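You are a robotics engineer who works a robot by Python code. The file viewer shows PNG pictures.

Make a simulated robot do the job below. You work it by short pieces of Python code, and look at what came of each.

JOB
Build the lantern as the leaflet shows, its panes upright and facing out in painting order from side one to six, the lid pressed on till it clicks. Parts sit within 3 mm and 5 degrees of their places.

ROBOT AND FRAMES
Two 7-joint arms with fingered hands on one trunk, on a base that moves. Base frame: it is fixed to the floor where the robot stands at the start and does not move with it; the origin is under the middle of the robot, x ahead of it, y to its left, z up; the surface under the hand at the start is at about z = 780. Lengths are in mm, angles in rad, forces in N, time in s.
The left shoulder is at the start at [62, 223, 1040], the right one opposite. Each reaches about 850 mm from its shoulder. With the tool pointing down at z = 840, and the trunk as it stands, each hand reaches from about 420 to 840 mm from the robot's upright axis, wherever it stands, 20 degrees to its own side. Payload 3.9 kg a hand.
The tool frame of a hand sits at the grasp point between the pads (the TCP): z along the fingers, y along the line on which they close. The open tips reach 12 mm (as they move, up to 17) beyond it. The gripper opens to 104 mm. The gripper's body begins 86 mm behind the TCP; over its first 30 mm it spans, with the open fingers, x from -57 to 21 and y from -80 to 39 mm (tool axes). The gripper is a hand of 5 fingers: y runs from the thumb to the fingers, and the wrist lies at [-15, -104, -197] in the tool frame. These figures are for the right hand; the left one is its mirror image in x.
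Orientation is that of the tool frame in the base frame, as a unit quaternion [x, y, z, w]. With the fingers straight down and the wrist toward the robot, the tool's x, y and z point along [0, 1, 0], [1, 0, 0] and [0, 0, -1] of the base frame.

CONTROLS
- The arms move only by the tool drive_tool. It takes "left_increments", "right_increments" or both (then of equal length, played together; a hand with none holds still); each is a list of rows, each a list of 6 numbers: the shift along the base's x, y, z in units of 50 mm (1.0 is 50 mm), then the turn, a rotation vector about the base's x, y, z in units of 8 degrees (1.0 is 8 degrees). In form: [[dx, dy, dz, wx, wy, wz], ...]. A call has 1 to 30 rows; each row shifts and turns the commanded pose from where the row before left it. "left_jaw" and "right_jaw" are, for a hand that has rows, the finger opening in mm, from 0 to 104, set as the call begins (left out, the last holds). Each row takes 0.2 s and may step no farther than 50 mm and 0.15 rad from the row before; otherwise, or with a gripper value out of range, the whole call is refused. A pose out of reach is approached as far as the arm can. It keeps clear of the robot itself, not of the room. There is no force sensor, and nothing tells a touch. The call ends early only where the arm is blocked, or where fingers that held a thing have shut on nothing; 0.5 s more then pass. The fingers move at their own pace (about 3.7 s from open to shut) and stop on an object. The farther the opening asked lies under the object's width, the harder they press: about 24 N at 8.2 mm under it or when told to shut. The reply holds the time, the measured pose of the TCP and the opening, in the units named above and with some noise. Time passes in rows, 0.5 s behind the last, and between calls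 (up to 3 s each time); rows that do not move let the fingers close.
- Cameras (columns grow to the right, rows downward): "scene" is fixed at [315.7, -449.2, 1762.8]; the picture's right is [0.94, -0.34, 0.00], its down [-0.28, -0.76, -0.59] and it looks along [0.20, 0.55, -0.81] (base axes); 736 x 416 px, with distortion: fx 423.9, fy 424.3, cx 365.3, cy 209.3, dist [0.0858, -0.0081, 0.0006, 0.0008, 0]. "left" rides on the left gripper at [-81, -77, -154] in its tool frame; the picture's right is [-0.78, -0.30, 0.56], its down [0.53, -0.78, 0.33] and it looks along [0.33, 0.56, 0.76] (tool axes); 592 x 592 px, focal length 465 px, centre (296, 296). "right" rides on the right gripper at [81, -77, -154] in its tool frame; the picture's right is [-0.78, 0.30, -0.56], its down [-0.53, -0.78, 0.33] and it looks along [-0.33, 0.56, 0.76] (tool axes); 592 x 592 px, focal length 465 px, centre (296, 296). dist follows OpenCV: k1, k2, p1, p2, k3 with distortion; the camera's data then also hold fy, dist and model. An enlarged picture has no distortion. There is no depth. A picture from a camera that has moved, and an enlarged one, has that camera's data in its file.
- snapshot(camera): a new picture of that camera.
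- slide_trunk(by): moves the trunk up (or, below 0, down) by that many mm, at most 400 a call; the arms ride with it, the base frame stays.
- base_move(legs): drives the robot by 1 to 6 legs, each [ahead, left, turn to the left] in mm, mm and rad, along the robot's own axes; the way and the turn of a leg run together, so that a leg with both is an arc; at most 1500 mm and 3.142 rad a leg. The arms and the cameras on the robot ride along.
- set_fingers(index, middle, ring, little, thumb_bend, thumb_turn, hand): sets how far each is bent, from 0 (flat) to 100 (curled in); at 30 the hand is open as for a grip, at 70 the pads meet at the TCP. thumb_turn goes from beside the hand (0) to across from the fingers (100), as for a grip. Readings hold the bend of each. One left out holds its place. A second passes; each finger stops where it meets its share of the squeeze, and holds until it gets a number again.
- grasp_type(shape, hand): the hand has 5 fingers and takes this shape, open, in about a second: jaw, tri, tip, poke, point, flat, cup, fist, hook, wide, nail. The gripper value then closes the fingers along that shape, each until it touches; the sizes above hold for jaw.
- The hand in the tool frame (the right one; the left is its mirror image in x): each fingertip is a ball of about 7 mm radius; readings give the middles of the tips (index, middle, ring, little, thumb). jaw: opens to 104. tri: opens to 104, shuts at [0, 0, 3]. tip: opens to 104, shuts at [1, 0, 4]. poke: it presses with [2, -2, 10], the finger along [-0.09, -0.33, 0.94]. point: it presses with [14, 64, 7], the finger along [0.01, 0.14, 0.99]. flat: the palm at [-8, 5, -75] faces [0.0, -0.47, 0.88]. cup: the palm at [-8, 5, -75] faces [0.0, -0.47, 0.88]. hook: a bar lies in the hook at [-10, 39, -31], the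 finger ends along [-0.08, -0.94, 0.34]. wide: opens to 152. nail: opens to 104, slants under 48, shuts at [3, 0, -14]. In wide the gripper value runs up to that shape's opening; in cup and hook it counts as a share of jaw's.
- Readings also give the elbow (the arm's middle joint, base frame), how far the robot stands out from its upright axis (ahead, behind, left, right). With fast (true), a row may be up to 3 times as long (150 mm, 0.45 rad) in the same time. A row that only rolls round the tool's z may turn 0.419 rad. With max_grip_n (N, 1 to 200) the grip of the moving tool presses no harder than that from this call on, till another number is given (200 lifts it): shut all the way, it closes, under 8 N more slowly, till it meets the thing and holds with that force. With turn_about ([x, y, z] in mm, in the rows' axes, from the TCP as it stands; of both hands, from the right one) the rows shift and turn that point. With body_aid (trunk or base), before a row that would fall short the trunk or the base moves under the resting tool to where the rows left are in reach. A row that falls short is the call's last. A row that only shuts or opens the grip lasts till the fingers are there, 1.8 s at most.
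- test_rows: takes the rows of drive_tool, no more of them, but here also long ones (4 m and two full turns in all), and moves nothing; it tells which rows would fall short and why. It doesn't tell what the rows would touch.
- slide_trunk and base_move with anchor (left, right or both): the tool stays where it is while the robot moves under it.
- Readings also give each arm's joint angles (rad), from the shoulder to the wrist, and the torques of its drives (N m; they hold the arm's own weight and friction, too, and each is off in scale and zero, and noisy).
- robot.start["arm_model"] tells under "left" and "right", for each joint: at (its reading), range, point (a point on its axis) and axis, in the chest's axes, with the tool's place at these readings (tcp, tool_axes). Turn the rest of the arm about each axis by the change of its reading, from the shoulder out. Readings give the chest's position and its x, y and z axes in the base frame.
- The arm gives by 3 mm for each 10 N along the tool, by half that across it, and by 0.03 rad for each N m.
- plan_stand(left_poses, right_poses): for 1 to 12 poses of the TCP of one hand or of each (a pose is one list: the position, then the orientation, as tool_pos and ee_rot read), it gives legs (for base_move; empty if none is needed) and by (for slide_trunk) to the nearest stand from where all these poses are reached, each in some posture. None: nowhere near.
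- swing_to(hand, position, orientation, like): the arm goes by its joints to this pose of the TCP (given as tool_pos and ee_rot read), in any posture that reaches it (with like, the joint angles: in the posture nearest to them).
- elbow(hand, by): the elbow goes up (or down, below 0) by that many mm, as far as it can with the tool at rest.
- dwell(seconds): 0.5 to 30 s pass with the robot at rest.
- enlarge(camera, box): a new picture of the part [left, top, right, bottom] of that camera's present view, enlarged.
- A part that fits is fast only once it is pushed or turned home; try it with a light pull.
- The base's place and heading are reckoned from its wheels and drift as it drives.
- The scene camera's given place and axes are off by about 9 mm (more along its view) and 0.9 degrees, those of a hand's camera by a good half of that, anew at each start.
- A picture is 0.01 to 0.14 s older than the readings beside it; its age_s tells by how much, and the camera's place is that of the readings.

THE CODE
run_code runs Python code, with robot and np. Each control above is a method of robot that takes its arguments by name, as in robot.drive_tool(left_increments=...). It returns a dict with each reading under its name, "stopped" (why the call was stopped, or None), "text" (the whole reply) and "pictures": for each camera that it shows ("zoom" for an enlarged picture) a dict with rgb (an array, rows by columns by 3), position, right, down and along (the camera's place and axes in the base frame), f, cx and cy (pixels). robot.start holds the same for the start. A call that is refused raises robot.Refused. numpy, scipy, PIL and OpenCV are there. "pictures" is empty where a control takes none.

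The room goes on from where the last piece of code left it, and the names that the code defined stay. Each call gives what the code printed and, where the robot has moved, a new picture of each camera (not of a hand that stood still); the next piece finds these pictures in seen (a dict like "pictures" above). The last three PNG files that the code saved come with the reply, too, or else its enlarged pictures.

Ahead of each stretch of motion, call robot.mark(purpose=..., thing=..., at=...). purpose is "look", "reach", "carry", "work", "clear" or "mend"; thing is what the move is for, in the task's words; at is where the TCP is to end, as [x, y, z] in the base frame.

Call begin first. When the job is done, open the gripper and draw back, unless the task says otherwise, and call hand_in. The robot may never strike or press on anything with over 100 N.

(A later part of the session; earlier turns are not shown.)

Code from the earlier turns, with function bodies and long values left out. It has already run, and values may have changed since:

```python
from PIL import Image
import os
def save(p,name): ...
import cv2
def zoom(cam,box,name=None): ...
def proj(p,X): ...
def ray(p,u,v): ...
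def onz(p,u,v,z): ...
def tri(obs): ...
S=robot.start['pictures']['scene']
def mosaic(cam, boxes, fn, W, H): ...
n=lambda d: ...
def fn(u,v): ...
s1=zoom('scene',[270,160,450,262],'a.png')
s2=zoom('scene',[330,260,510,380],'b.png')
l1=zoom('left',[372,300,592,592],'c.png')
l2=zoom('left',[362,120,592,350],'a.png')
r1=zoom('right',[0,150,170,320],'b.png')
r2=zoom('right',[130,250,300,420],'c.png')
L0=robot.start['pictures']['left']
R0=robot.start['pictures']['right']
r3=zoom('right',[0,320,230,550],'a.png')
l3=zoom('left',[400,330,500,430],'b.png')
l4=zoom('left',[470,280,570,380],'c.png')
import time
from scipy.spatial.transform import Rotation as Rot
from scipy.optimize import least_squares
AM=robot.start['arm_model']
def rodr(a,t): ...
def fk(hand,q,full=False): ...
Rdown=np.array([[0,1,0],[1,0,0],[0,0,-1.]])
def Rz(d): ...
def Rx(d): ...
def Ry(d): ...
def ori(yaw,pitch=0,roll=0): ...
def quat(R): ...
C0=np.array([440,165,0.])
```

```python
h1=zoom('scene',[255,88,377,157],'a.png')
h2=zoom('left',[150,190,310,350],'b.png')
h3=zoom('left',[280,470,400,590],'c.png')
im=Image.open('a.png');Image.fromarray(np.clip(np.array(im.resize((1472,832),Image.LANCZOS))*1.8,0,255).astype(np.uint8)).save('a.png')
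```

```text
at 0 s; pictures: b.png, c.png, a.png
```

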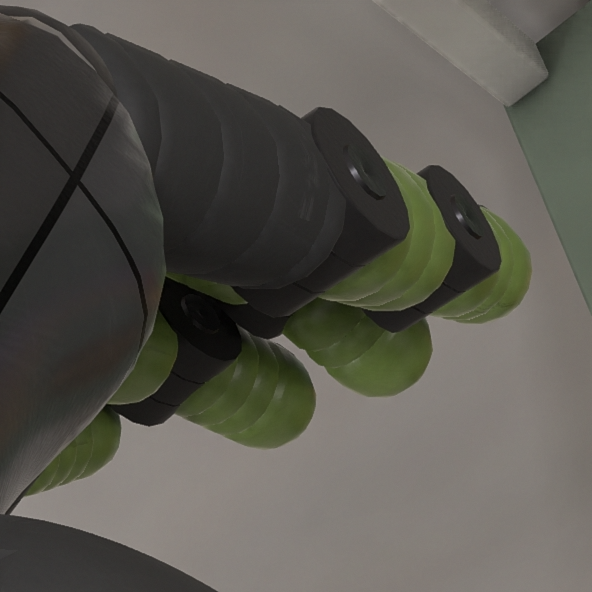

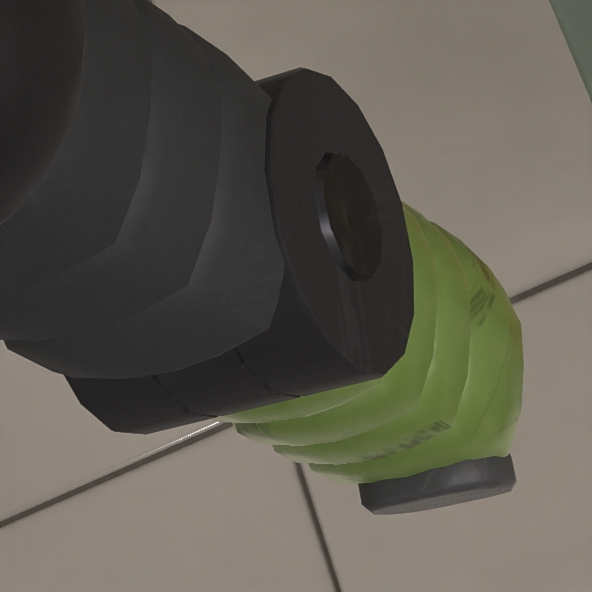

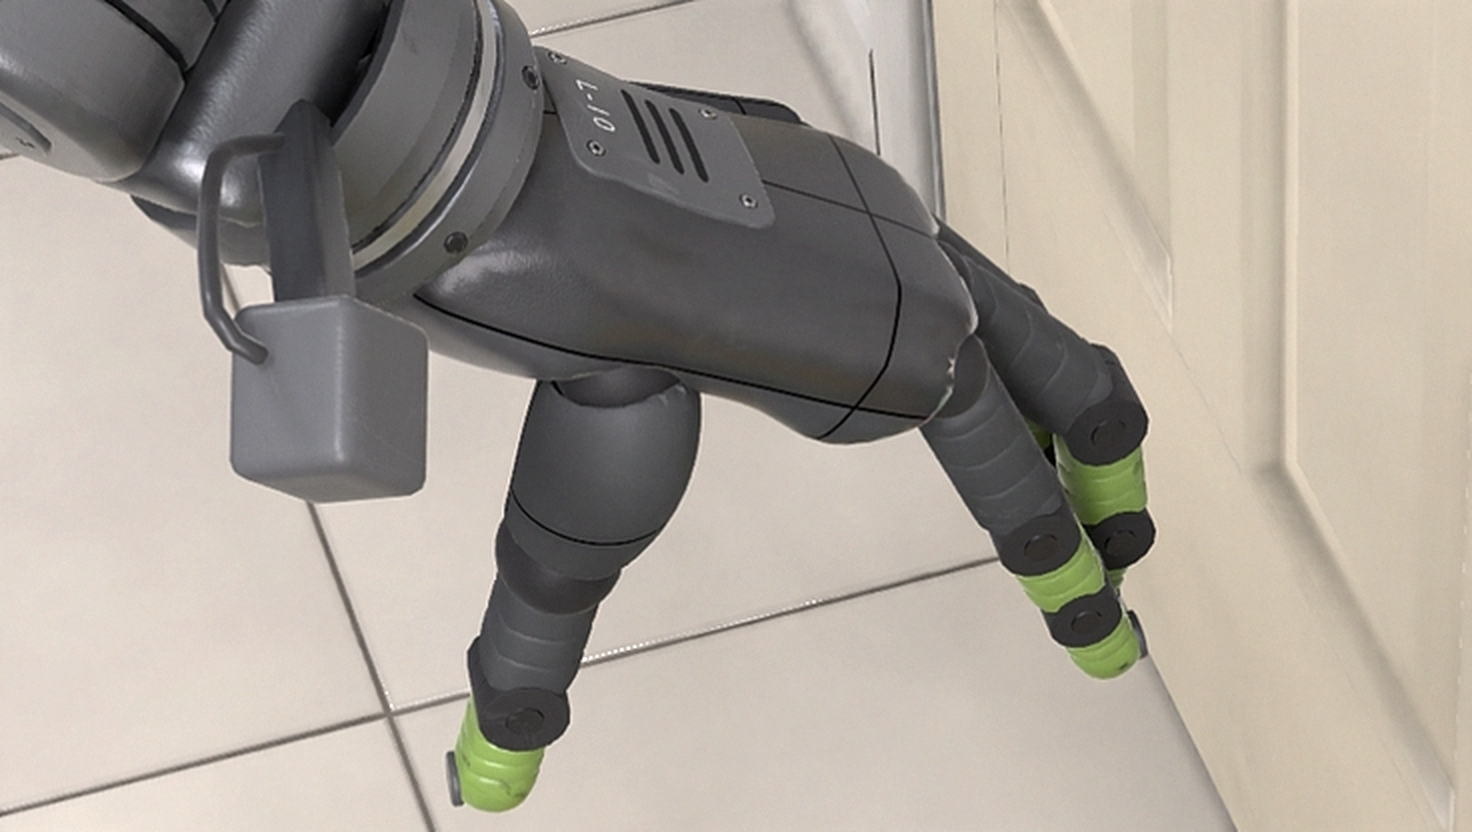

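```python
CH0=(np.array(robot.start['chest position']),np.array(robot.start['chest axes']).T)
def ik(hand,P,R,q0,ch,it=60,center=0.3):
    rng=np.array(AM[hand]['range']); q=np.array(q0,float)
    Pc=ch[1].T@(np.array(P)-ch[0]); Rc=ch[1].T@R
    for k in range(it):
        p,r,pts,axs=fk(hand,q,True)
        e=np.r_[(Pc-p)/300,Rot.from_matrix(Rc@r.T).as_rotvec()]
        J=np.r_[np.cross(axs,p-pts).T/300,axs.T]
        Ji=J.T@np.linalg.inv(J@J.T+1e-3*np.eye(6))
        g=np.exp(-(q-rng[:,0])/0.25)-np.exp(-(rng[:,1]-q)/0.25)
        dq=Ji@e+(np.eye(7)-Ji@J)@g*center*(k<it-4)
        s=np.abs(dq).max(); 
        if s>0.3:dq*=0.3/s
        q=q+dq
    return q,np.linalg.norm(e),np.minimum(q-rng[:,0],rng[:,1]-q).min()
def path_ik(hand,keys,q0,ch,n=8):
    q=q0;out=[]
    for (P0,y0),(P1,y1) in zip(keys[:-1],keys[1:]):
        mm=9;ee=0
        for t in np.linspace(0,1,n)[1:]:
            q,e,m=ik(hand,np.array(P0)*(1-t)+np.array(P1)*t,ori(y0*(1-t)+y1*t),q,ch,it=12)
            mm=min(mm,m);ee=max(ee,e)
        out.append((q.copy(),ee,mm))
    return out
PY={1:-50,2:175,3:-200,4:28,5:-125,6:103}
for dz in (0,100,200):
  for dx,dy in ((0,0),(0,100)):
    ch=(CH0[0]+[dx,dy,dz],CH0[1]); print('dz',dz,dx,dy)
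    for hand in ('left','right'):
        s=''
        for k,yaw,sl in [(1,0,0),(2,60,60),(3,120,120),(4,60,-120),(4,-120,-120),(4,0,180),(5,-120,-120),(6,-60,-60)]:
            P=C0+Rz(sl)@np.array([-52,0,0])
            keys=[(np.array(robot.start[hand+'_tool_pos']),0),([578,PY[k],880],0),([578,PY[k],1000],0),(P+[0,0,1000],yaw),(P+[0,0,890],yaw)]
            o=path_ik(hand,keys,robot.start[hand+'_joint angles'],ch)[1:]
            s+=f" {k}/{yaw}: {min(x[2] for x in o):.2f}{'X' if max(x[1] for x in o)>0.01 else ' '}"
        print('  ',hand,s)
```

```text
dz 0 0 0
   left  1/0: -0.01  2/60: 0.26  3/120: -0.01  4/60: 0.24  4/-120: 0.24  4/0: 0.35  5/-120: 0.23  6/-60: 0.34 
   right  1/0: 0.18  2/60: 0.12  3/120: -1.05  4/60: 0.29  4/-120: -0.53X 4/0: 0.23  5/-120: -0.30X 6/-60: -0.32 
dz 0 0 100
   left  1/0: 0.12  2/60: 0.27  3/120: -0.45X 4/60: 0.27  4/-120: 0.35  4/0: 0.45  5/-120: -0.12  6/-60: 0.30 
   right  1/0: 0.44  2/60: 0.35  3/120: -1.05  4/60: 0.29  4/-120: -0.35X 4/0: 0.53  5/-120: -0.43X 6/-60: 0.05 
dz 100 0 0
   left  1/0: -0.02  2/60: 0.19  3/120: -0.08  4/60: 0.31  4/-120: 0.38  4/0: 0.34  5/-120: 0.33  6/-60: 0.32 
   right  1/0: 0.15  2/60: 0.15  3/120: -1.16  4/60: 0.34  4/-120: -0.35X 4/0: 0.22  5/-120: -0.46X 6/-60: -0.28 
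dz 100 0 100
   left  1/0: 0.11  2/60: 0.17  3/120: -0.39X 4/60: 0.35  4/-120: 0.49  4/0: 0.44  5/-120: -0.04  6/-60: 0.28 
   right  1/0: 0.41  2/60: 0.40  3/120: -1.19  4/60: 0.38  4/-120: -0.17  4/0: 0.51  5/-120: -0.17  6/-60: 0.03 
dz 200 0 0
   left  1/0: -0.01  2/60: 0.17  3/120: -0.15  4/60: 0.31  4/-120: 0.52  4/0: 0.35  5/-120: 0.30  6/-60: 0.33 
   right  1/0: 0.15  2/60: 0.11  3/120: -1.32  4/60: 0.31  4/-120: -0.38X 4/0: 0.20  5/-120: -0.44X 6/-60: -0.31 
dz 200 0 100
   left  1/0: 0.12  2/60: 0.13  3/120: -0.48X 4/60: 0.32  4/-120: 0.47  4/0: 0.45  5/-120: -0.10  6/-60: 0.29 
   right  1/0: 0.40  2/60: 0.41  3/120: -1.35  4/60: 0.43  4/-120: -0.27X 4/0: 0.43  5/-120: -0.27X 6/-60: 0.03
at 0 s; pictures: none, as the robot has not moved
```

```python
print('base front',onz(S,305,380,250),onz(S,285,345,250),onz(S,308,410,250))
def sols(hand,P,R,ch,n=24,seed=0):
    rs=np.random.RandomState(seed); rng=np.array(AM[hand]['range']); out=[]
    for i in range(n):
        q0=rs.uniform(rng[:,0],rng[:,1])*0.8; q0[:4]=[1.3,0.6,-0.8,1.7]+rs.randn(4)*0.3
        q,e,m=ik(hand,P,R,q0,ch,it=50)
        if e<0.01 and m>-0.05 and not any(np.abs(q-o[0]).max()<0.3 for o in out): out.append((q,m))
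    return sorted(out,key=lambda o:-o[1])
ch=(CH0[0]+[0,0,50],CH0[1])
for hand in ('left','right'):
    for nm,P,yaw in [('pink',[578,-200,885],0),('s3 hi',[466,120,1000],120),('s3 lo',[466,120,890],120),('s2 hi',[414,120,1000],60),('s5 hi',[466,210,1000],-120),('s1 hi',[388,165,1000],0)]:
        for q,m in sols(hand,P,ori(yaw),ch,n=14): print(hand,nm,q,round(m,2),ch[1]@fk(hand,q,True)[2][3]+ch[0])
```

```text
base front [256.21 -16.18 250.  ] [219.7  121.38 250.  ] [ 242.24 -107.43  250.  ]
left pink [ 1.72 -0.33 -1.56  0.94  0.91 -1.39  1.33] 0.07 [ 364.48   97.76 1082.18]
left pink [ 1.8  -0.33 -1.68  0.94 -2.1   1.33 -1.77] 0.07 [ 364.01   96.86 1102.15]
left s3 hi [ 2.42  0.13 -2.22  1.45 -0.86  1.88 -0.09] 0.13 [ 325.24  250.09 1283.62]
left s3 hi [ 2.51  0.05 -2.37  1.45  2.4  -1.78  2.95] 0.05 [ 308.75  225.57 1306.1 ]
left s3 lo [ 2.16  0.17 -2.17  1.51 -1.05  1.76  0.05] 0.24 [ 364.33  260.36 1210.59]
left s3 lo [ 2.03  0.24 -1.98  1.51  1.95 -1.91 -3.02] -0.02 [ 373.53  281.42 1172.45]
left s3 lo [ 2.33  0.02 -2.44  1.51  2.32 -1.57  3.05] -0.05 [ 344.26  215.21 1256.51]
left s2 hi [ 2.54  0.33 -2.02  2.06  1.82 -1.68  2.53] 0.33 [ 289.76  312.83 1308.28]
left s2 hi [ 2.53  0.34 -2.01  2.06 -1.33  1.69 -0.61] 0.32 [ 291.87  314.4  1305.37]
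left s5 hi [ 2.06  0.86 -1.69  1.51 -0.74  1.59  1.74] 0.41 [ 280.15  458.04 1157.15]
left s5 hi [ 1.92  0.86 -1.49  1.51  2.31 -1.66 -1.33] 0.35 [ 285.99  458.46 1131.03]
left s1 hi [ 2.21  0.96 -1.59  2.46  1.37 -1.55  1.5 ] 0.06 [ 243.86  480.04 1181.08]
left s1 hi [ 2.19  0.96 -1.56  2.46 -1.77  1.56 -1.65] 0.06 [ 245.41  480.04 1177.88]
right pink [ 1.61  0.85 -1.41  1.85  0.94 -1.3   1.04] 0.67 [ 290.78 -455.77 1060.51]
right pink [ 1.81  0.85 -1.67  1.85 -2.13  1.18 -2.01] 0.67 [ 291.65 -456.61 1101.57]
right pink [ 1.56  0.84 -1.34  1.85 -2.22  1.33 -2.12] 0.65 [ 290.54 -454.32 1049.55]
right pink [ 0.93  0.36 -0.35  1.85  0.38 -1.8   0.43] 0.21 [ 284.55 -332.15  876.33]
right pink [ 0.93 -0.42  0.35  1.85  2.71  1.78  2.71] -0.01 [279.97 -97.26 881.09]
right s3 hi [ 2.02  0.06 -1.65  1.17 -0.74  1.28  2.08] 0.46 [ 377.7  -223.38 1177.08]
right s3 hi [ 1.86  0.05 -1.38  1.17  2.12 -1.41 -0.95] 0.45 [ 386.97 -220.66 1129.47]
right s3 hi [ 2.48 -0.2  -2.51  1.17 -2.81 -1.16 -1.66] 0.05 [ 309.67 -147.19 1290.94]
right s3 lo [ 1.81  0.08 -1.68  1.23 -0.92  1.15  2.05] 0.48 [ 388.77 -229.56 1107.97]
right s3 lo [ 1.66  0.08 -1.43  1.23  1.97 -1.29 -1.  ] 0.48 [ 388.02 -228.83 1062.34]
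right s3 lo [ 1.62  0.07 -1.37  1.23 -1.23  1.33  2.15] 0.47 [ 386.79 -226.75 1050.41]
right s3 lo [ 2.3  -0.23 -2.56  1.23 -2.82 -0.96 -1.78] 0.01 [ 339.76 -139.33 1242.3 ]
right s2 hi [ 1.99  0.23 -1.47  1.85  1.45 -1.12  0.66] 0.63 [ 375.13 -279.58 1167.61]
right s2 hi [ 1.93  0.23 -1.42  1.85 -1.73  1.18 -2.49] 0.51 [ 379.05 -277.48 1151.3 ]
right s2 hi [ 2.87 -0.13 -2.41  1.85  0.09  0.26  2.67] 0.1 [ 216.74 -166.7  1373.95]
right s2 hi [ 2.93 -0.21 -2.48  1.85 -2.61 -0.29 -0.85] 0.03 [ 196.82 -143.21 1378.49]
right s1 hi [ 2.31 -0.19 -1.66  1.69  1.48 -1.51  1.89] 0.21 [ 331.27 -142.93 1258.7 ]
right s1 hi [ 2.33 -0.19 -1.67  1.69 -1.65  1.5  -1.25] 0.21 [ 329.22 -142.57 1261.79]
at 0 s; pictures: none, as the robot has not moved
```

```python
def chest(dx,dy,dz,hd): return (Rz(hd)@CH0[0]+[dx,dy,dz],Rz(hd)@CH0[1])
def evalstand(dx,dy,dz,hd,hand='left'):
    ch=chest(dx,dy,dz,hd); s=''
    for k,yaw,sl in [(1,0,0),(2,60,60),(3,120,120),(4,60,-120),(4,0,180),(5,-120,-120),(6,-60,-60)]:
        P=C0+Rz(sl)@np.array([-52,0,0])
        keys=[(np.array(robot.start[hand+'_tool_pos']),0),([578,PY[k],880],0),([578,PY[k],1000],0),(P+[0,0,1000],yaw),(P+[0,0,890],yaw)]
        o=path_ik(hand,keys,robot.start[hand+'_joint angles'],ch,n=5)[1:]
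        s+=f" {k}/{yaw}: {min(x[2] for x in o):.2f}{'X' if max(x[1] for x in o)>0.01 else ' '}"
    print(dx,dy,dz,hd,hand,s)
t=time.time()
for dz in (0,80):
  for dx,dy,hd in ((0,-80,0),(0,-150,0),(-50,-80,0),(50,-80,0),(0,0,-15),(-50,0,-15),(0,-80,-15),(-50,-80,-15),(0,-150,10)):
    evalstand(dx,dy,dz,hd)
print(time.time()-t)
```

```text
0 -80 0 0 left  1/0: -0.01  2/60: 0.20  3/120: 0.02  4/60: 0.18  4/0: 0.35  5/-120: 0.11  6/-60: 0.45 
0 -150 0 0 left  1/0: 0.06  2/60: 0.13  3/120: 0.06  4/60: 0.13  4/0: 0.41  5/-120: 0.01  6/-60: 0.50 
-50 -80 0 0 left  1/0: 0.16  2/60: 0.22  3/120: 0.05  4/60: 0.22  4/0: 0.54  5/-120: 0.06  6/-60: 0.58 
50 -80 0 0 left  1/0: -0.17  2/60: 0.11  3/120: -0.05  4/60: 0.13  4/0: 0.17  5/-120: 0.15  6/-60: 0.29 
0 0 0 -15 left  1/0: -0.20  2/60: 0.15  3/120: -0.13  4/60: 0.05  4/0: 0.14  5/-120: 0.23  6/-60: 0.17 
-50 0 0 -15 left  1/0: -0.04  2/60: 0.16  3/120: -0.07  4/60: 0.09  4/0: 0.32  5/-120: 0.17  6/-60: 0.34 
0 -80 0 -15 left  1/0: -0.17  2/60: 0.02  3/120: -0.14  4/60: -0.09  4/0: 0.17  5/-120: 0.07  6/-60: 0.32 
-50 -80 0 -15 left  1/0: -0.01  2/60: 0.05  3/120: -0.04  4/60: -0.00  4/0: 0.34  5/-120: 0.05  6/-60: 0.44 
0 -150 0 10 left  1/0: 0.18  2/60: 0.23  3/120: 0.10  4/60: 0.26  4/0: 0.54  5/-120: 0.00  6/-60: 0.52 
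0 -80 80 0 left  1/0: -0.03  2/60: 0.22  3/120: -0.06  4/60: 0.22  4/0: 0.34  5/-120: 0.23  6/-60: 0.43 
0 -150 80 0 left  1/0: 0.05  2/60: 0.15  3/120: -0.03  4/60: 0.18  4/0: 0.39  5/-120: 0.13  6/-60: 0.57 
-50 -80 80 0 left  1/0: 0.14  2/60: 0.23  3/120: 0.04  4/60: 0.25  4/0: 0.53  5/-120: 0.17  6/-60: 0.61 
50 -80 80 0 left  1/0: -0.19  2/60: 0.09  3/120: -0.12  4/60: 0.19  4/0: 0.16  5/-120: 0.29  6/-60: 0.27 
0 0 80 -15 left  1/0: -0.22  2/60: 0.05  3/120: -0.18  4/60: 0.12  4/0: 0.13  5/-120: 0.39  6/-60: 0.16 
-50 0 80 -15 left  1/0: -0.05  2/60: 0.17  3/120: -0.13  4/60: 0.15  4/0: 0.31  5/-120: 0.31  6/-60: 0.33 
0 -80 80 -15 left  1/0: -0.19  2/60: 0.01  3/120: -0.22  4/60: -0.02  4/0: 0.15  5/-120: 0.24  6/-60: 0.30 
-50 -80 80 -15 left  1/0: -0.03  2/60: 0.05  3/120: -0.11  4/60: 0.05  4/0: 0.33  5/-120: 0.19  6/-60: 0.46 
0 -150 80 10 left  1/0: 0.16  2/60: 0.24  3/120: 0.08  4/60: 0.28  4/0: 0.53  5/-120: 0.11  6/-60: 0.65 
11.646841764450073
at 0 s; pictures: none, as the robot has not moved
```

```python
def path_ik2(hand,keys,q0,ch,n=8):
    q=q0;out=[]
    for (P0,y0),(P1,y1) in zip(keys[:-1],keys[1:]):
        mm=9;ee=0
        for t in np.linspace(0,1,n)[1:]:
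            q,e,m=ik(hand,np.array(P0)*(1-t)+np.array(P1)*t,ori(*(np.array(y0)*(1-t)+np.array(y1)*t)),q,ch,it=14)
            mm=min(mm,m);ee=max(ee,e)
        out.append((q.copy(),ee,mm))
    return out
for dz in (0,80):
 for hand in ('left','right'):
  for roll in (-30,-15,15,30):
    P=C0+Rz(120)@np.array([-52,0,0]);ch=chest(0,0,dz,0)
    keys=[(np.array(robot.start[hand+'_tool_pos']),(0,0,0)),([578,-200,880],(0,0,roll)),([578,-200,950],(0,0,roll)),(P+[0,0,1000],(120,0,roll)),(P+[0,0,890],(120,0,roll))]
    o=path_ik2(hand,keys,robot.start[hand+'_joint angles'],ch)
    print(dz,hand,roll,[round(x[2],2) for x in o[1:]],o[2][0],'wrist',P+[0,0,1000]+ori(120,0,roll)@[15 if hand=='left' else -15,-104,-197])
```

```text
0 left -30 [np.float64(0.39), np.float64(-0.17), np.float64(-0.26)] [ 2.85 -0.22 -2.54  1.66  2.4  -1.54  3.17] wrist [ 421.45  -25.85 1163.11]
0 left -15 [np.float64(0.24), np.float64(-0.04), np.float64(-0.14)] [ 2.71 -0.04 -2.43  1.53  2.39 -1.73  3.04] wrist [ 461.3    -2.84 1186.41]
0 left 15 [np.float64(-0.24), np.float64(-0.12), np.float64(-0.0)] [ 2.47  0.09 -2.33  1.21  2.5  -2.04  2.73] wrist [ 549.61   48.15 1194.17]
0 left 30 [np.float64(-0.37), np.float64(-0.32), np.float64(-0.16)] [ 2.36  0.08 -2.35  1.02  2.6  -2.2   2.56] wrist [ 592.05   72.65 1178.11]
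0 right -30 [np.float64(0.47), np.float64(-0.99), np.float64(-1.02)] [ 1.58  0.12 -0.89  1.65 -1.66  1.42 -3.99] wrist [ 443.95  -12.85 1178.11]
0 right -15 [np.float64(0.57), np.float64(-0.98), np.float64(-1.04)] [ 1.53 -0.09 -0.69  1.39 -1.71  1.76 -3.98] wrist [ 486.39   11.65 1194.17]
0 right 15 [np.float64(0.68), np.float64(-1.01), np.float64(-1.06)] [ 1.71 -0.33 -0.57  0.7  -1.68  2.05 -4.01] wrist [ 574.7    62.64 1186.41]
0 right 30 [np.float64(0.71), np.float64(-1.22), np.float64(-1.32)] [ 1.96 -0.48 -0.69  0.03 -1.57  2.12 -4.23] wrist [ 614.55   85.65 1163.11]
80 left -30 [np.float64(0.39), np.float64(-0.27), np.float64(-0.35)] [ 2.77 -0.37 -2.65  1.73  2.47 -1.31  3.24] wrist [ 421.45  -25.85 1163.11]
80 left -15 [np.float64(0.25), np.float64(-0.12), np.float64(-0.21)] [ 2.62 -0.12 -2.52  1.62  2.4  -1.52  3.12] wrist [ 461.3    -2.84 1186.41]
80 left 15 [np.float64(-0.18), np.float64(-0.08), np.float64(0.11)] [ 2.33  0.12 -2.31  1.31  2.42 -1.89  2.82] wrist [ 549.61   48.15 1194.17]
80 left 30 [np.float64(-0.36), np.float64(-0.33), np.float64(-0.02)] [ 2.22  0.13 -2.29  1.12  2.5  -2.05  2.63] wrist [ 592.05   72.65 1178.11]
80 right -30 [np.float64(0.5), np.float64(-1.01), np.float64(-1.1)] [ 1.54  0.25 -1.14  1.72 -1.64  1.17 -4.01] wrist [ 443.95  -12.85 1178.11]
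80 right -15 [np.float64(0.63), np.float64(-1.02), np.float64(-1.12)] [ 1.44  0.03 -0.88  1.49 -1.67  1.56 -4.02] wrist [ 486.39   11.65 1194.17]
80 right 15 [np.float64(0.68), np.float64(-1.04), np.float64(-1.17)] [ 1.52 -0.28 -0.66  0.84 -1.72  1.98 -4.04] wrist [ 574.7    62.64 1186.41]
80 right 30 [np.float64(0.71), np.float64(-1.32), np.float64(-1.45)] [ 1.81 -0.49 -0.67  0.04 -1.7   2.04 -4.32] wrist [ 614.55   85.65 1163.11]
at 0 s; pictures: none, as the robot has not moved
```

```python
CMD={'left':[np.array([460.,216,1064.6]),ori(0)],'right':[np.array([478.,-143.4,1080]),ori(0)]}
def longrows(hand,keys):
    P,R=CMD[hand];rows=[]
    for P1,R1 in keys:
        P1=np.array(P1,float)
        rows.append(list((P1-P)/50)+list(np.degrees(Rot.from_matrix(R1@R.T).as_rotvec())/8));P,R=P1,R1
    return [[float(x) for x in r] for r in rows]
def test(hand,keys):
    return robot.test_rows(**{hand+'_increments':longrows(hand,keys)})
for hand,k,yaw,sl in [('left',3,120,120),('left',1,0,0),('left',2,60,60),('left',4,60,-120),('left',5,-120,-120),('left',6,-60,-60),('right',1,0,0),('right',2,60,60),('right',3,120,120),('right',4,60,-120)]:
    P=C0+Rz(sl)@np.array([-52,0,0])
    keys=[([578,PY[k],950],ori(0)),([578,PY[k],885],ori(0)),([578,PY[k],960],ori(0)),(P+[0,0,1000],ori(yaw)),(P+[0,0,885],ori(yaw))]
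    print(hand,k,yaw,test(hand,keys)['text'].split(hand+' fingertips')[0])
```

```text
left 3 120 left hand would fall short: row 1, 2, 3, 4 (row 1: the arm would meet the other arm; short by 115.0 mm and 0.0 rad; another posture of the arm reaches the last pose; with body_aid the robot looks for a place from which the rows are in reach)

left 1 0 left hand would fall short: row 5 (row 5: joint 4 at its end (1 is at the shoulder); short by 10.0 mm and 0.0 rad; the last pose is in reach with the trunk moved by 50.0 mm; with body_aid the robot looks for a place from which the rows are in reach)

left 2 60 every row is in reach

left 4 60 every row is in reach

left 5 -120 left hand would fall short: row 1, 2, 3 (row 1: the arm would meet the other arm; short by 32.0 mm and 0.0 rad; another posture of the arm reaches the last pose; with body_aid the robot looks for a place from which the rows are in reach)

left 6 -60 every row is in reach

right 1 0 every row is in reach

right 2 60 right hand would fall short: row 1, 2, 3 (row 1: the arm would meet the other arm; short by 6.0 mm and 0.0 rad; another posture of the arm reaches the last pose; with body_aid the robot looks for a place from which the rows are in reach)

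right 3 120 right hand would fall short: row 4, 5 (row 4: joint 7 at its end (1 is at the shoulder); short by 179.0 mm and 1.1 rad; another posture of the arm reaches the last pose; with body_aid the robot looks for a place from which the rows are in reach)

right 4 60 every row is in reach
at 0 s; pictures: scene
```

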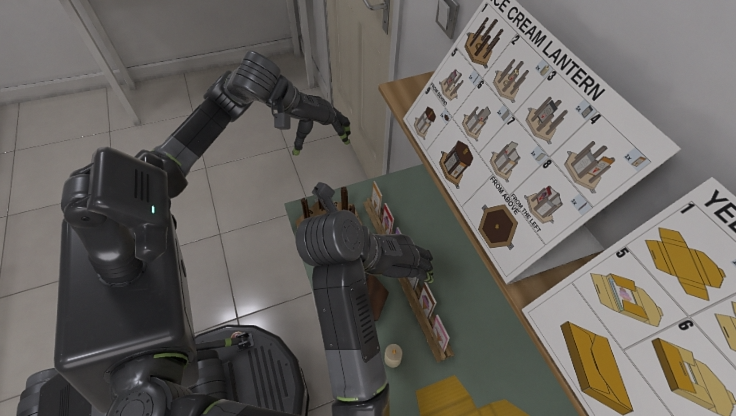

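```python
V={}
def grab(cam,name,box=None,Z=6):
    p0=robot.snapshot(camera=cam)['pictures'][cam]
    h,w=p0['rgb'].shape[:2]
    if box is None: box=[0,0,w,h] if cam!='scene' else [270,150,480,390]
    tw,th=int(w/Z),int(h/Z)
    v={k:p0[k] for k in ('position','right','down','along')}
    v.update(f=p0['f']*6,cx=p0['cx']*6,cy=p0['cy']*6,cam=cam,name=name)
    big=cv2.warpAffine(p0['rgb'],np.float32([[6,0,3],[0,6,3]]),(w*6,h*6),flags=cv2.INTER_CUBIC)
    nx=int(np.ceil((box[2]-box[0]-tw)/(tw-4)))+1; ny=int(np.ceil((box[3]-box[1]-th)/(th-4)))+1
    for x in np.linspace(box[0],max(box[0],box[2]-tw),max(nx,1)):
        for y in np.linspace(box[1],max(box[1],box[3]-th),max(ny,1)):
            x=min(int(x),w-tw);y=min(int(y),h-th)
            p=zoom(cam,[x,y,x+tw,y+th]); s=v['f']/p['f']
            A=np.float32([[s,0,v['cx']-s*(p['cx']-.5)],[0,s,v['cy']-s*(p['cy']-.5)]])
            cv2.warpAffine(p['rgb'],A,(w*6,h*6),dst=big,flags=cv2.INTER_LINEAR,borderMode=cv2.BORDER_TRANSPARENT)
    v['rgb']=big; V[name]=v; return v
t=time.time()
grab('left','L0');grab('right','R0');grab('scene','S0',[260,60,530,416])
print(time.time()-t)
def crop(v,box,name,scale=1,gain=1.):
    im=v['rgb'][box[1]:box[3],box[0]:box[2]]
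    im=cv2.resize(im,None,fx=scale,fy=scale,interpolation=cv2.INTER_AREA if scale<1 else cv2.INTER_CUBIC)
    Image.fromarray(np.clip(im*gain,0,255).astype(np.uint8)).save(name)
crop(V['L0'],[2200,1700,3552,3552],'a.png',0.7,1.3)
```

```text
93.06230306625366
at 0 s; pictures: a.png
```

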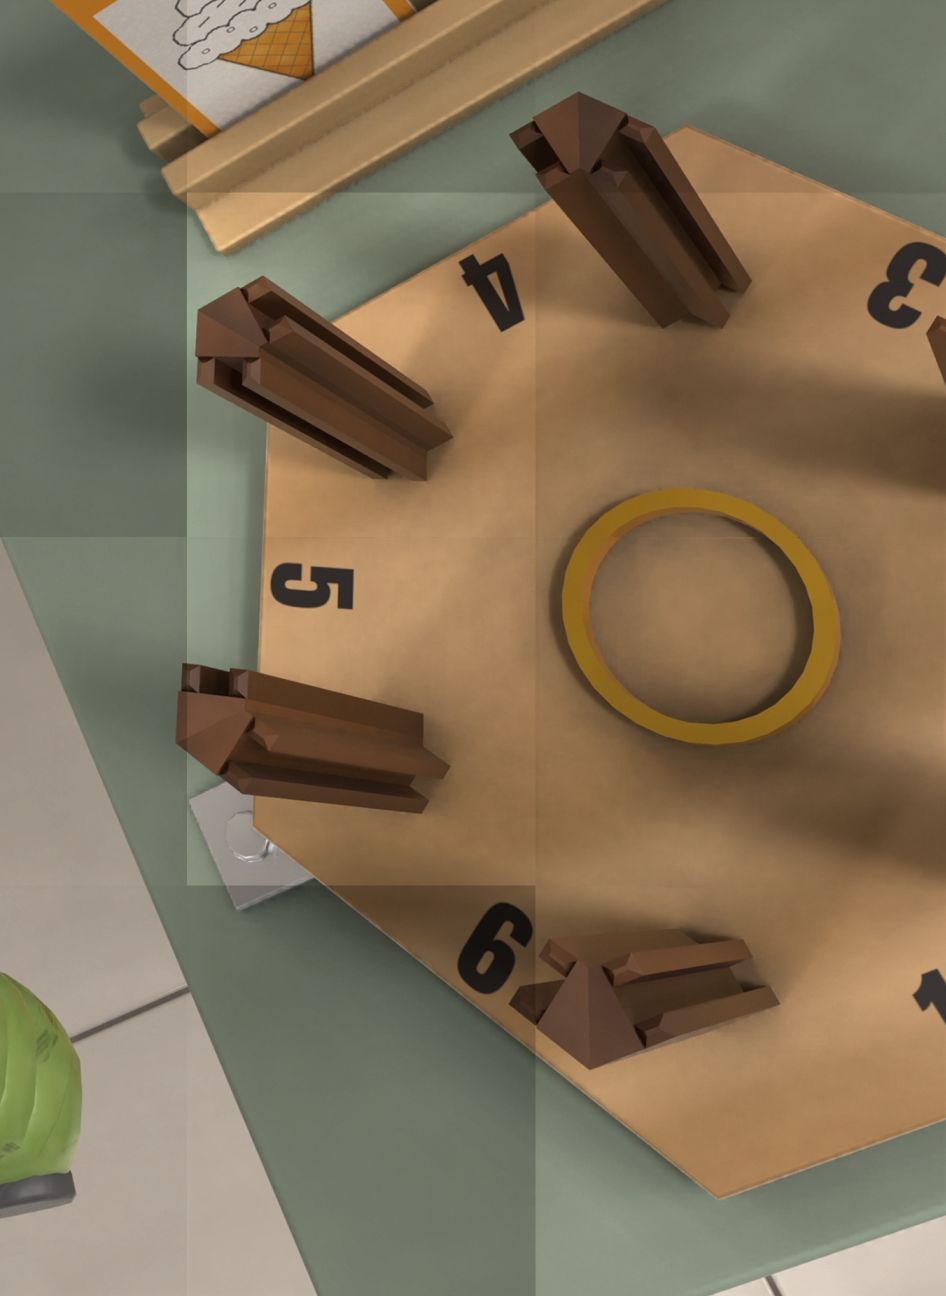

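```python
def grab(cam,name,box=None,Z=6):
    p0=robot.snapshot(camera=cam)['pictures'][cam]
    h,w=p0['rgb'].shape[:2]
    if box is None: box=[0,0,w,h] if cam!='scene' else [270,150,480,390]
    tw,th=int(w/Z),int(h/Z)
    v={k:p0[k] for k in ('position','right','down','along')}
    v.update(f=p0['f']*6,cx=p0['cx']*6,cy=p0['cy']*6,cam=cam,name=name)
    big=cv2.warpAffine(p0['rgb'],np.float32([[6,0,3],[0,6,3]]),(w*6,h*6),flags=cv2.INTER_CUBIC)
    for bx in (box if hasattr(box[0],'__len__') else [box]):
      bx=[max(0,bx[0]),max(0,bx[1]),min(w,bx[2]),min(h,bx[3])]
      if bx[2]<=bx[0] or bx[3]<=bx[1]: continue
      nx=int(np.ceil((bx[2]-bx[0]-tw)/(tw-4)))+1; ny=int(np.ceil((bx[3]-bx[1]-th)/(th-4)))+1
      for x in np.linspace(bx[0],max(bx[0],bx[2]-tw),max(nx,1)):
        for y in np.linspace(bx[1],max(bx[1],bx[3]-th),max(ny,1)):
            x=min(int(x),w-tw);y=min(int(y),h-th)
            p=zoom(cam,[x,y,x+tw,y+th]); s=v['f']/p['f']
            g=p0['rgb'][y:y+th,x:x+tw].mean((0,1))/p['rgb'].mean((0,1))
            A=np.float32([[s,0,v['cx']-s*(p['cx']-.5)],[0,s,v['cy']-s*(p['cy']-.5)]])
            cv2.warpAffine(np.clip(p['rgb']*g,0,255).astype(np.uint8),A,(w*6,h*6),dst=big,flags=cv2.INTER_LINEAR,borderMode=cv2.BORDER_TRANSPARENT)
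    v['rgb']=big; V[name]=v; return v
LM=dict(x=440,y=165,z=796,th=0,ai=46,gi=49,go=55,ao=58,sl=21,sg=26,H=100,Hl=97,ab=80)
def lp(m,k,a,s,z):
    g=lambda t:(m[t] if t[0]!='-' else -m[t[1:]]) if isinstance(t,str) else t
    an=np.radians(m['th']+180+60*(k-1)); n=np.array([np.cos(an),np.sin(an),0]);t=np.array([-np.sin(an),np.cos(an),0])
    a=g(a); s=a*np.tan(np.pi/6) if s=='c' else g(s)
    return np.array([m['x'],m['y'],m['z']+g(z)])+a*n+s*t
# +s is toward side k+1
obsL0=[((3,'ao','c','H'),578,93),((3,'ai','c','H'),579,172),((4,'ao','-sl','Hl'),510,135),((4,'ai','-sl','Hl'),536,176),((4,'ai','-sl',0),664,328),((3,'ai','sl',0),724,328),((3,'gi','sl',0),731,315),((3,'go','sl',0),745,293),((3,'ao','sl',0),751,280),((3,'go','sg',0),722,288),
((4,'ao','c','H'),198,311),((4,'ai','c','H'),260,356),((4,'ao','sl','Hl'),263,276),((5,'ao','-sl','Hl'),197,382),((4,'ai','c',0),427,450),((4,'ai','sl',0),453,437),((5,'ai','-sl',0),427,480),((4,'go','sl',0),434,404),((5,'go','-sl',0),389,479),
((5,'ao','c','H'),176,743),((5,'ai','c','H'),253,717),((5,'ao','sl','Hl'),182,663),((5,'ai','sl',0),423,714),((5,'ai','c',0),423,748),((6,'ai','-sl',0),449,768),((6,'gi','-sl',0),442,779),((6,'go','-sl',0),429,802),((6,'ao','-sl',0),422,813),((6,'go','-sg',0),408,786),
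((6,'ao','c','H'),590,1070),((6,'ai','c','H'),590,958),((6,'ao','sl','Hl'),510,1003),((1,'ai','-sl',0),745,939),((1,'gi','-sl',0),753,953),((1,'go','-sl',0),770,986),((1,'ao','-sl',0),779,1002),
((3,'ab','c',0),686,126),((5,'ab','c',0),253,826),((6,'ab','c',0),719,1198)]
obsL0=[(k,2200+u/0.7,1700+v/0.7) for k,u,v in obsL0]
names=[k for k in LM if k!='z']
def turned(v,w,dp=(0,0,0)):
    R=Rot.from_rotvec(w).as_matrix(); o=dict(v)
    for k in('right','down','along'):o[k]=R@v[k]
    o['position']=v['position']+dp
    return o
def res(x):
    m=dict(LM);m.update(zip(names,x)); v=turned(V['L0'],[x[-2],x[-1],0])
    return np.concatenate([proj(v,lp(m,*k))[0]-[u,w] for k,u,w in obsL0])
s=least_squares(res,[LM[k] for k in names]+[0,0]);LM.update(zip(names,s.x));print({k:round(float(v),2) for k,v in LM.items()},np.degrees(s.x[-2:]),np.std(s.fun))
print(s.fun.reshape(-1,2).round(0).tolist())
```

```text
{'x': 454.25, 'y': 172.41, 'z': 796.0, 'th': 0.11, 'ai': 50.81, 'gi': 53.61, 'go': 58.75, 'ao': 61.86, 'sl': 23.24, 'sg': 27.49, 'H': 100.06, 'Hl': 101.37, 'ab': 84.78} [ 0.36 -0.07] 3.8844999167561745
[[1.0, 2.0], [1.0, -3.0], [-5.0, -3.0], [9.0, 16.0], [-2.0, -0.0], [-4.0, -0.0], [-3.0, 1.0], [-3.0, 1.0], [-0.0, 0.0], [-1.0, -7.0], [4.0, 2.0], [2.0, -10.0], [-4.0, -2.0], [-3.0, -0.0], [0.0, 2.0], [0.0, 1.0], [-0.0, 1.0], [-0.0, 0.0], [-2.0, 0.0], [6.0, -0.0], [-8.0, -11.0], [-2.0, -1.0], [1.0, 1.0], [1.0, -2.0], [3.0, -3.0], [2.0, -1.0], [1.0, -2.0], [-1.0, 1.0], [4.0, 1.0], [2.0, -5.0], [0.0, 13.0], [-3.0, -1.0], [-2.0, 1.0], [0.0, 4.0], [1.0, -0.0], [3.0, 3.0], [-1.0, -1.0], [1.0, 1.0], [0.0, -1.0]]
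at 0 s; pictures: none, as the robot has not moved
```

```python
for z in (780,820,825,830,835):
    pts=np.array([onz(r3,u,v,z) for u,v in ([(387,403),(395,373),(420,350),(395,436),(425,455)] if z==780 else [(435,402),(536,392),(495,337),(477,455),(450,356),(524,432),(447,440),(525,355)])])
    s=least_squares(lambda x:np.hypot(pts[:,0]-x[0],pts[:,1]-x[1])-x[2],[470,-200,17]);print(z,s.x)
for z in (780,790,800):
    c=np.array([onz(r3,u,v,z) for u,v in [(144,74),(214,289),(22,502)]]);print(c,np.linalg.norm(np.diff(c,axis=0),axis=1),c[0]+c[2]-c[1])
print(test('left',[([480,380,1030],ori(-90))])['text'])
print(test('right',[([487,-225,930],ori(20)),([487,-225,820],ori(20))])['text'])
```

```text
780 [ 478.62 -207.14   18.85]
820 [ 479.48 -209.49   18.57]
825 [ 478.54 -207.72   18.34]
830 [ 477.59 -205.94   18.12]
835 [ 476.64 -204.16   17.89]
[[ 533.19  -60.6   780.  ]
 [ 480.16 -118.29  780.  ]
 [ 404.13 -101.22  780.  ]] [78.36 77.93] [457.15 -43.53 780.  ]
[[ 530.27  -60.64  790.  ]
 [ 478.42 -117.06  790.  ]
 [ 404.06 -100.36  790.  ]] [76.63 76.21] [455.91 -43.94 790.  ]
[[ 527.36  -60.68  800.  ]
 [ 476.67 -115.83  800.  ]
 [ 403.99  -99.5   800.  ]] [74.9 74.5] [454.68 -44.36 800.  ]
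every row is in reach
left fingertips at the last pose, as now bent (base frame): [[474.0, 322.0, 1028.0], [491.0, 321.0, 1027.0], [508.0, 320.0, 1031.0], [523.0, 323.0, 1050.0], [480.0, 439.0, 1029.0]]
every row is in reach
right fingertips at the last pose, as now bent (base frame): [[540.0, -200.0, 818.0], [547.0, -216.0, 817.0], [553.0, -232.0, 821.0], [556.0, -247.0, 840.0], [432.0, -246.0, 819.0]]
at 0 s; pictures: scene
```

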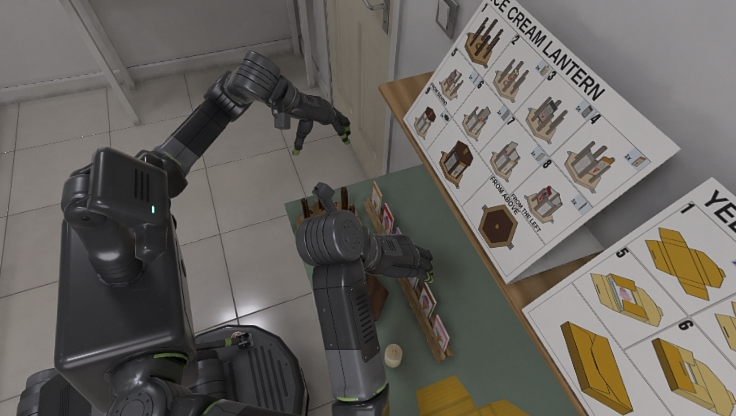

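```python
def toolray(p,u,v,hand,R):
    return np.array([-81 if hand=='left' else 81,-77,-154.]),R.T@ray(p,u,v)
def onx(p,u,v,x,hand='left',R=ori(0)):
    o,d=toolray(p,u,v,hand,R); return o+d*(x-o[0])/d[0]
print('index tip',onx(h2,470,262,-6),'PIP',onx(h2,365,170,-18),'DIP',onx(h2,470,215,-15),'ring DIP',onx(h2,202,312,21),'ring tip',onx(h2,260,392,28),'mid tip',onx(h2,375,342,11.5))
print('thumb IP',onx(h3,350,215,-11),'tip',onx(h3,410,355,0))
# scene view, anchored on the thumb tip
def sx(u,v,x):
    d=ray(h1,u/2,v/2);o=h1['position']; P=o+d*(216+x-o[1])/d[1]; return ori(0).T@(P-[460,216,1064.6])
o=sx(497,770,0)-[0,-59,2];print(o)
for nm,u,v,x in [('idx tip',1103,648,-6),('DIP',1085,621,-15),('PIP',1040,548,-18),('MCP',950,378,-13),('mid PIP',1105,432,2),('mid DIP',1123,543,4),('th IP',525,720,-11),('th MCP',556,560,0),('th CMC',615,380,0),('knuckle back',975,315,-13),('palm',860,440,-22)]:print(nm,sx(u,v,x)-o)
```

```text
index tip [-6.   67.46 10.51] PIP [-18.    48.68 -32.77] DIP [-15.    60.61  -4.34] ring DIP [ 21.    66.71 -13.35] ring tip [28.   66.07  4.79] mid tip [11.5  65.85 10.34]
thumb IP [-11.   -54.63 -14.61] tip [  0.   -60.58   8.9 ]
[  0.    -5.45 -15.25]
idx tip [-6.   55.3   4.34]
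DIP [-15.    49.49 -13.01]
PIP [-18.    41.02 -36.75]
MCP [-13.    28.29 -76.39]
mid PIP [  2.    60.06 -40.96]
mid DIP [  4.    63.12 -10.79]
th IP [-11.   -53.79 -19.76]
th MCP [  0.   -42.03 -44.88]
th CMC [  0.   -27.01 -81.96]
knuckle back [-13.    33.53 -88.92]
palm [-22.     9.38 -75.95]
at 0 s; pictures: none, as the robot has not moved
```

```python
from scipy.spatial.transform import Slerp
from scipy.ndimage import gaussian_filter1d
LOG=[]
def mkpath(hand,keys,step=38,rstep=0.135,blend=0,n=None):
    P0,R0_=CMD[hand]; Ps=[P0]+[np.array(k[0],float) for k in keys]; Rs=[R0_]
    for k in keys: Rs.append(Rs[-1] if k[1] is None else k[1])
    sp=[k[2] if len(k)>2 else step for k in keys]
    d=[max(np.linalg.norm(Ps[i+1]-Ps[i])/sp[i],Rot.from_matrix(Rs[i+1]@Rs[i].T).magnitude()/rstep,1e-3) for i in range(len(keys))]
    T=np.r_[0,np.cumsum(d)]; L=T[-1]
    N=int(np.ceil(L+(1.0 if L>1 else 0)))
    if n: N=max(N,n)
    w=np.ones(N)
    if N>2: w[0]=w[-1]=0.5
    tt=np.cumsum(w)/w.sum()*L; tt[-1]=L
    sl=Slerp(T,Rot.from_matrix(np.array(Rs))); Pa=np.array(Ps)
    f=lambda t:np.array([np.interp(t,T,Pa[:,j]) for j in range(3)])
    out=[]
    for t in tt:
        b=min(blend,t,L-t)
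        out.append((np.mean([f(t+e) for e in np.linspace(-b,b,9)],0),sl(min(t,L)).as_matrix()))
    return out
def go(left=None,right=None,lj=None,rj=None,blend=0.8,hold=0,**kw):
    ks={h:k for h,k in (('left',left),('right',right)) if k is not None}
    N=max(len(mkpath(h,k)) for h,k in ks.items())
    paths={h:mkpath(h,k,blend=blend,n=N) for h,k in ks.items()}
    args={h+'_increments':longrows(h,p)+[[0.]*6]*hold for h,p in paths.items()}
    if lj is not None: args['left_jaw']=lj
    if rj is not None: args['right_jaw']=rj
    r=robot.drive_tool(**args,**kw); LOG.append({k:v for k,v in r.items() if k!='pictures'})
    for h,p in paths.items(): CMD[h]=[p[-1][0].copy(),p[-1][1].copy()]
    report(r,list(ks)); return r
CAMOFF={'left':np.array([-81,-77,-154.]),'right':np.array([81,-77,-154.])}
def report(r,hands):
    print('t',r['time'],'stopped:',r['stopped'],'chest',r['chest position'])
    for h in hands:
        Rm=Rot.from_quat(r[h+'_ee_rot']).as_matrix()
        print(h,'cmd',CMD[h][0],'meas-cmd',np.array(r[h+'_tool_pos'])-CMD[h][0],'rot err',np.degrees(Rot.from_matrix(Rm@CMD[h][1].T).as_rotvec()),'gap',r[h+'_finger_gap'])
        print('  bend',r[h+'_bend'],'tips',r[h+'_fingertips']);print('  q',r[h+'_joint angles'],'tau',r[h+'_joint torques'],'elbow',r[h+'_elbow'])
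        if h in r.get('pictures',{}): print('  cam in cmd tool',CMD[h][1].T@(r['pictures'][h]['position']-CMD[h][0]))
robot.mark(purpose='reach',thing='candle',at=[478,-207,824])
r=robot.grasp_type(shape='tri',hand='right');report(r,['right'])
r=go(left=[([480,380,1030],ori(-90))],right=[([478,-207,930],ori(30))],rj=70)
print(r['text'])
```

```text
t 0.9 stopped: None chest [23.8, 0.1, 1047.2]
right cmd [ 478.  -143.4 1080. ] meas-cmd [ 1.2 -0.1  0. ] rot err [0.08 0.08 0.  ] gap 102.2
  bend [31.0, 30.0, 92.0, 92.0, 30.0, 97.0] tips [[9.3, 58.0, 2.7], [-9.0, 58.9, 4.7], [-24.7, -6.4, -50.4], [-34.9, -9.0, -56.6], [0.2, -59.2, 1.5]]
  q [1.936, 0.623, -0.962, 1.908, -1.841, 1.983, -2.03] tau [13.68, -0.23, 6.19, -1.2, -0.51, -0.21, -0.08] elbow [330.2, -403.3, 1101.3]
t 4.5 stopped: None chest [25.4, 0.1, 1047.1]
left cmd [ 480.  380. 1030.] meas-cmd [-0.5  0.1 -1.6] rot err [-0.11 -0.11 -0.11] gap 103.9
  bend [30.0, 30.0, 30.0, 30.0, 30.0, 97.0] tips [[-5.9, 58.0, 3.0], [11.6, 58.7, 3.8], [27.9, 59.2, 0.0], [43.2, 57.1, -19.1], [0.2, -58.8, 1.6]]
  q [1.754, 1.018, -0.881, 1.223, 2.019, -2.005, -1.073] tau [13.13, -0.45, 4.65, 0.75, 0.77, 0.34, 0.13] elbow [244.6, 494.1, 1053.8]
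right cmd [ 478. -207.  930.] meas-cmd [-0.1  0.6  0.2] rot err [-0.14  0.21 -0.26] gap 71.8
  bend [43.0, 43.0, 95.0, 96.0, 42.0, 99.0] tips [[9.2, 42.3, 4.0], [-9.3, 42.0, 3.9], [-24.6, -7.2, -55.3], [-36.8, -7.4, -61.8], [0.0, -42.9, 3.4]]
  q [1.662, 1.094, -1.14, 2.103, -1.731, 1.321, -2.649] tau [11.5, 1.86, 7.53, 0.08, -0.18, -0.4, 0.02] elbow [228.4, -504.4, 1032.9]
time: 4.5
left_tool_pos: [479.5, 380.1, 1028.4]
left_ee_rot: [1.0, -0.001, 0.001, 0.001]
left_finger_gap: 103.9
left_shape: jaw
left_bend: [30.0, 30.0, 30.0, 30.0, 30.0, 97.0]
left_fingertips: [[-5.9, 58.0, 3.0], [11.6, 58.7, 3.8], [27.9, 59.2, 0.0], [43.2, 57.1, -19.1], [0.2, -58.8, 1.6]]
left_joint angles: [1.754, 1.018, -0.881, 1.223, 2.019, -2.005, -1.073]
left_joint torques: [13.13, -0.45, 4.65, 0.75, 0.77, 0.34, 0.13]
left_elbow: [244.6, 494.1, 1053.8]
right_tool_pos: [477.9, -206.4, 930.2]
right_ee_rot: [0.502, 0.865, -0.002, -0.001]
right_finger_gap: 71.8
right_shape: tri
right_bend: [43.0, 43.0, 95.0, 96.0, 42.0, 99.0]
right_fingertips: [[9.2, 42.3, 4.0], [-9.3, 42.0, 3.9], [-24.6, -7.2, -55.3], [-36.8, -7.4, -61.8], [0.0, -42.9, 3.4]]
right_joint angles: [1.662, 1.094, -1.14, 2.103, -1.731, 1.321, -2.649]
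right_joint torques: [11.5, 1.86, 7.53, 0.08, -0.18, -0.4, 0.02]
right_elbow: [228.4, -504.4, 1032.9]
left joints allow a turn about the tool's z of: [0.349, -3.84]
right joints allow a turn about the tool's z of: [5.934, -0.175]
trunk travel left (down, up): [-166.0, 226.0]
robot x, y, heading: [0.6, -2.8, 0.001]
stands out: [550.0, 427.0, 567.0, 579.0]
chest position: [25.4, 0.1, 1047.1]
chest axes: [[0.983, -0.0001, -0.1838], [0.0, 1.0, -0.0005], [0.1838, 0.0004, 0.983]]
at 5 s; pictures: scene, right, left
```

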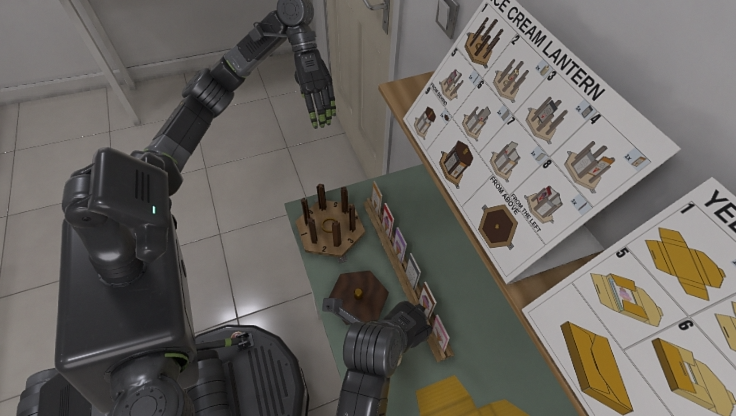

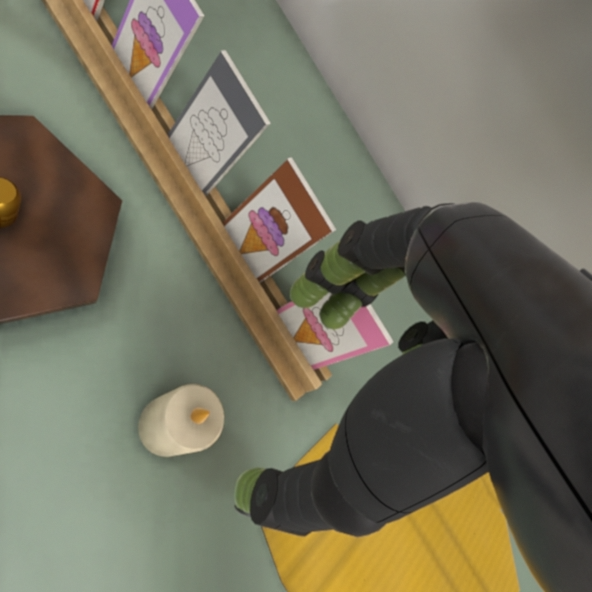

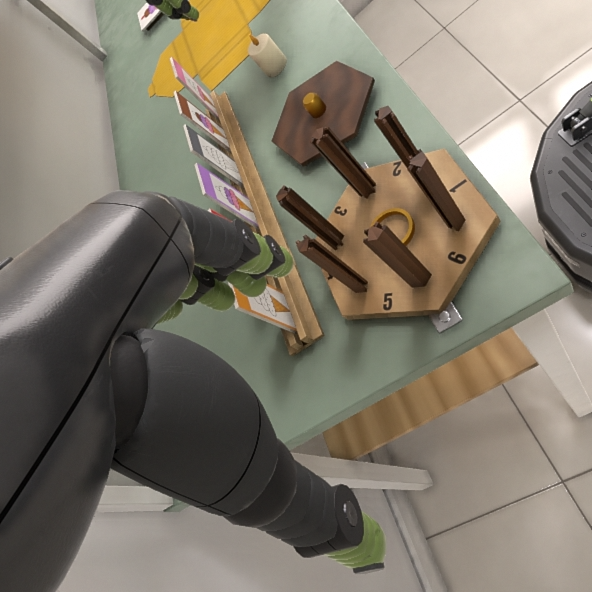

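```python
grab('left','L1',[130,0,592,360]);grab('right','R1',[0,0,400,480]);grab('scene','S1',[275,165,470,375])
for h in ('left','right'): print(CMD[h][1].T@(seen[h]['position']-CMD[h][0]), seen[h]['position']-CMD[h][1]@CAMOFF[h])
crop(V['L1'],[1600,560,3050,2020],'a.png',0.8,1.2)
crop(V['S1'],[1740,1040,2240,1600],'b.png',2,1.8)
crop(V['L1'],[950,150,2300,1450],'c.png',0.8,1.1)
```

```text
[ -79.   -77.5 -155.2] [ 482.   380.5 1031.2]
[  81.65  -76.41 -155.9 ] [ 478.18 -206.15  931.9 ]
at 5 s; pictures: a.png, b.png, c.png
```

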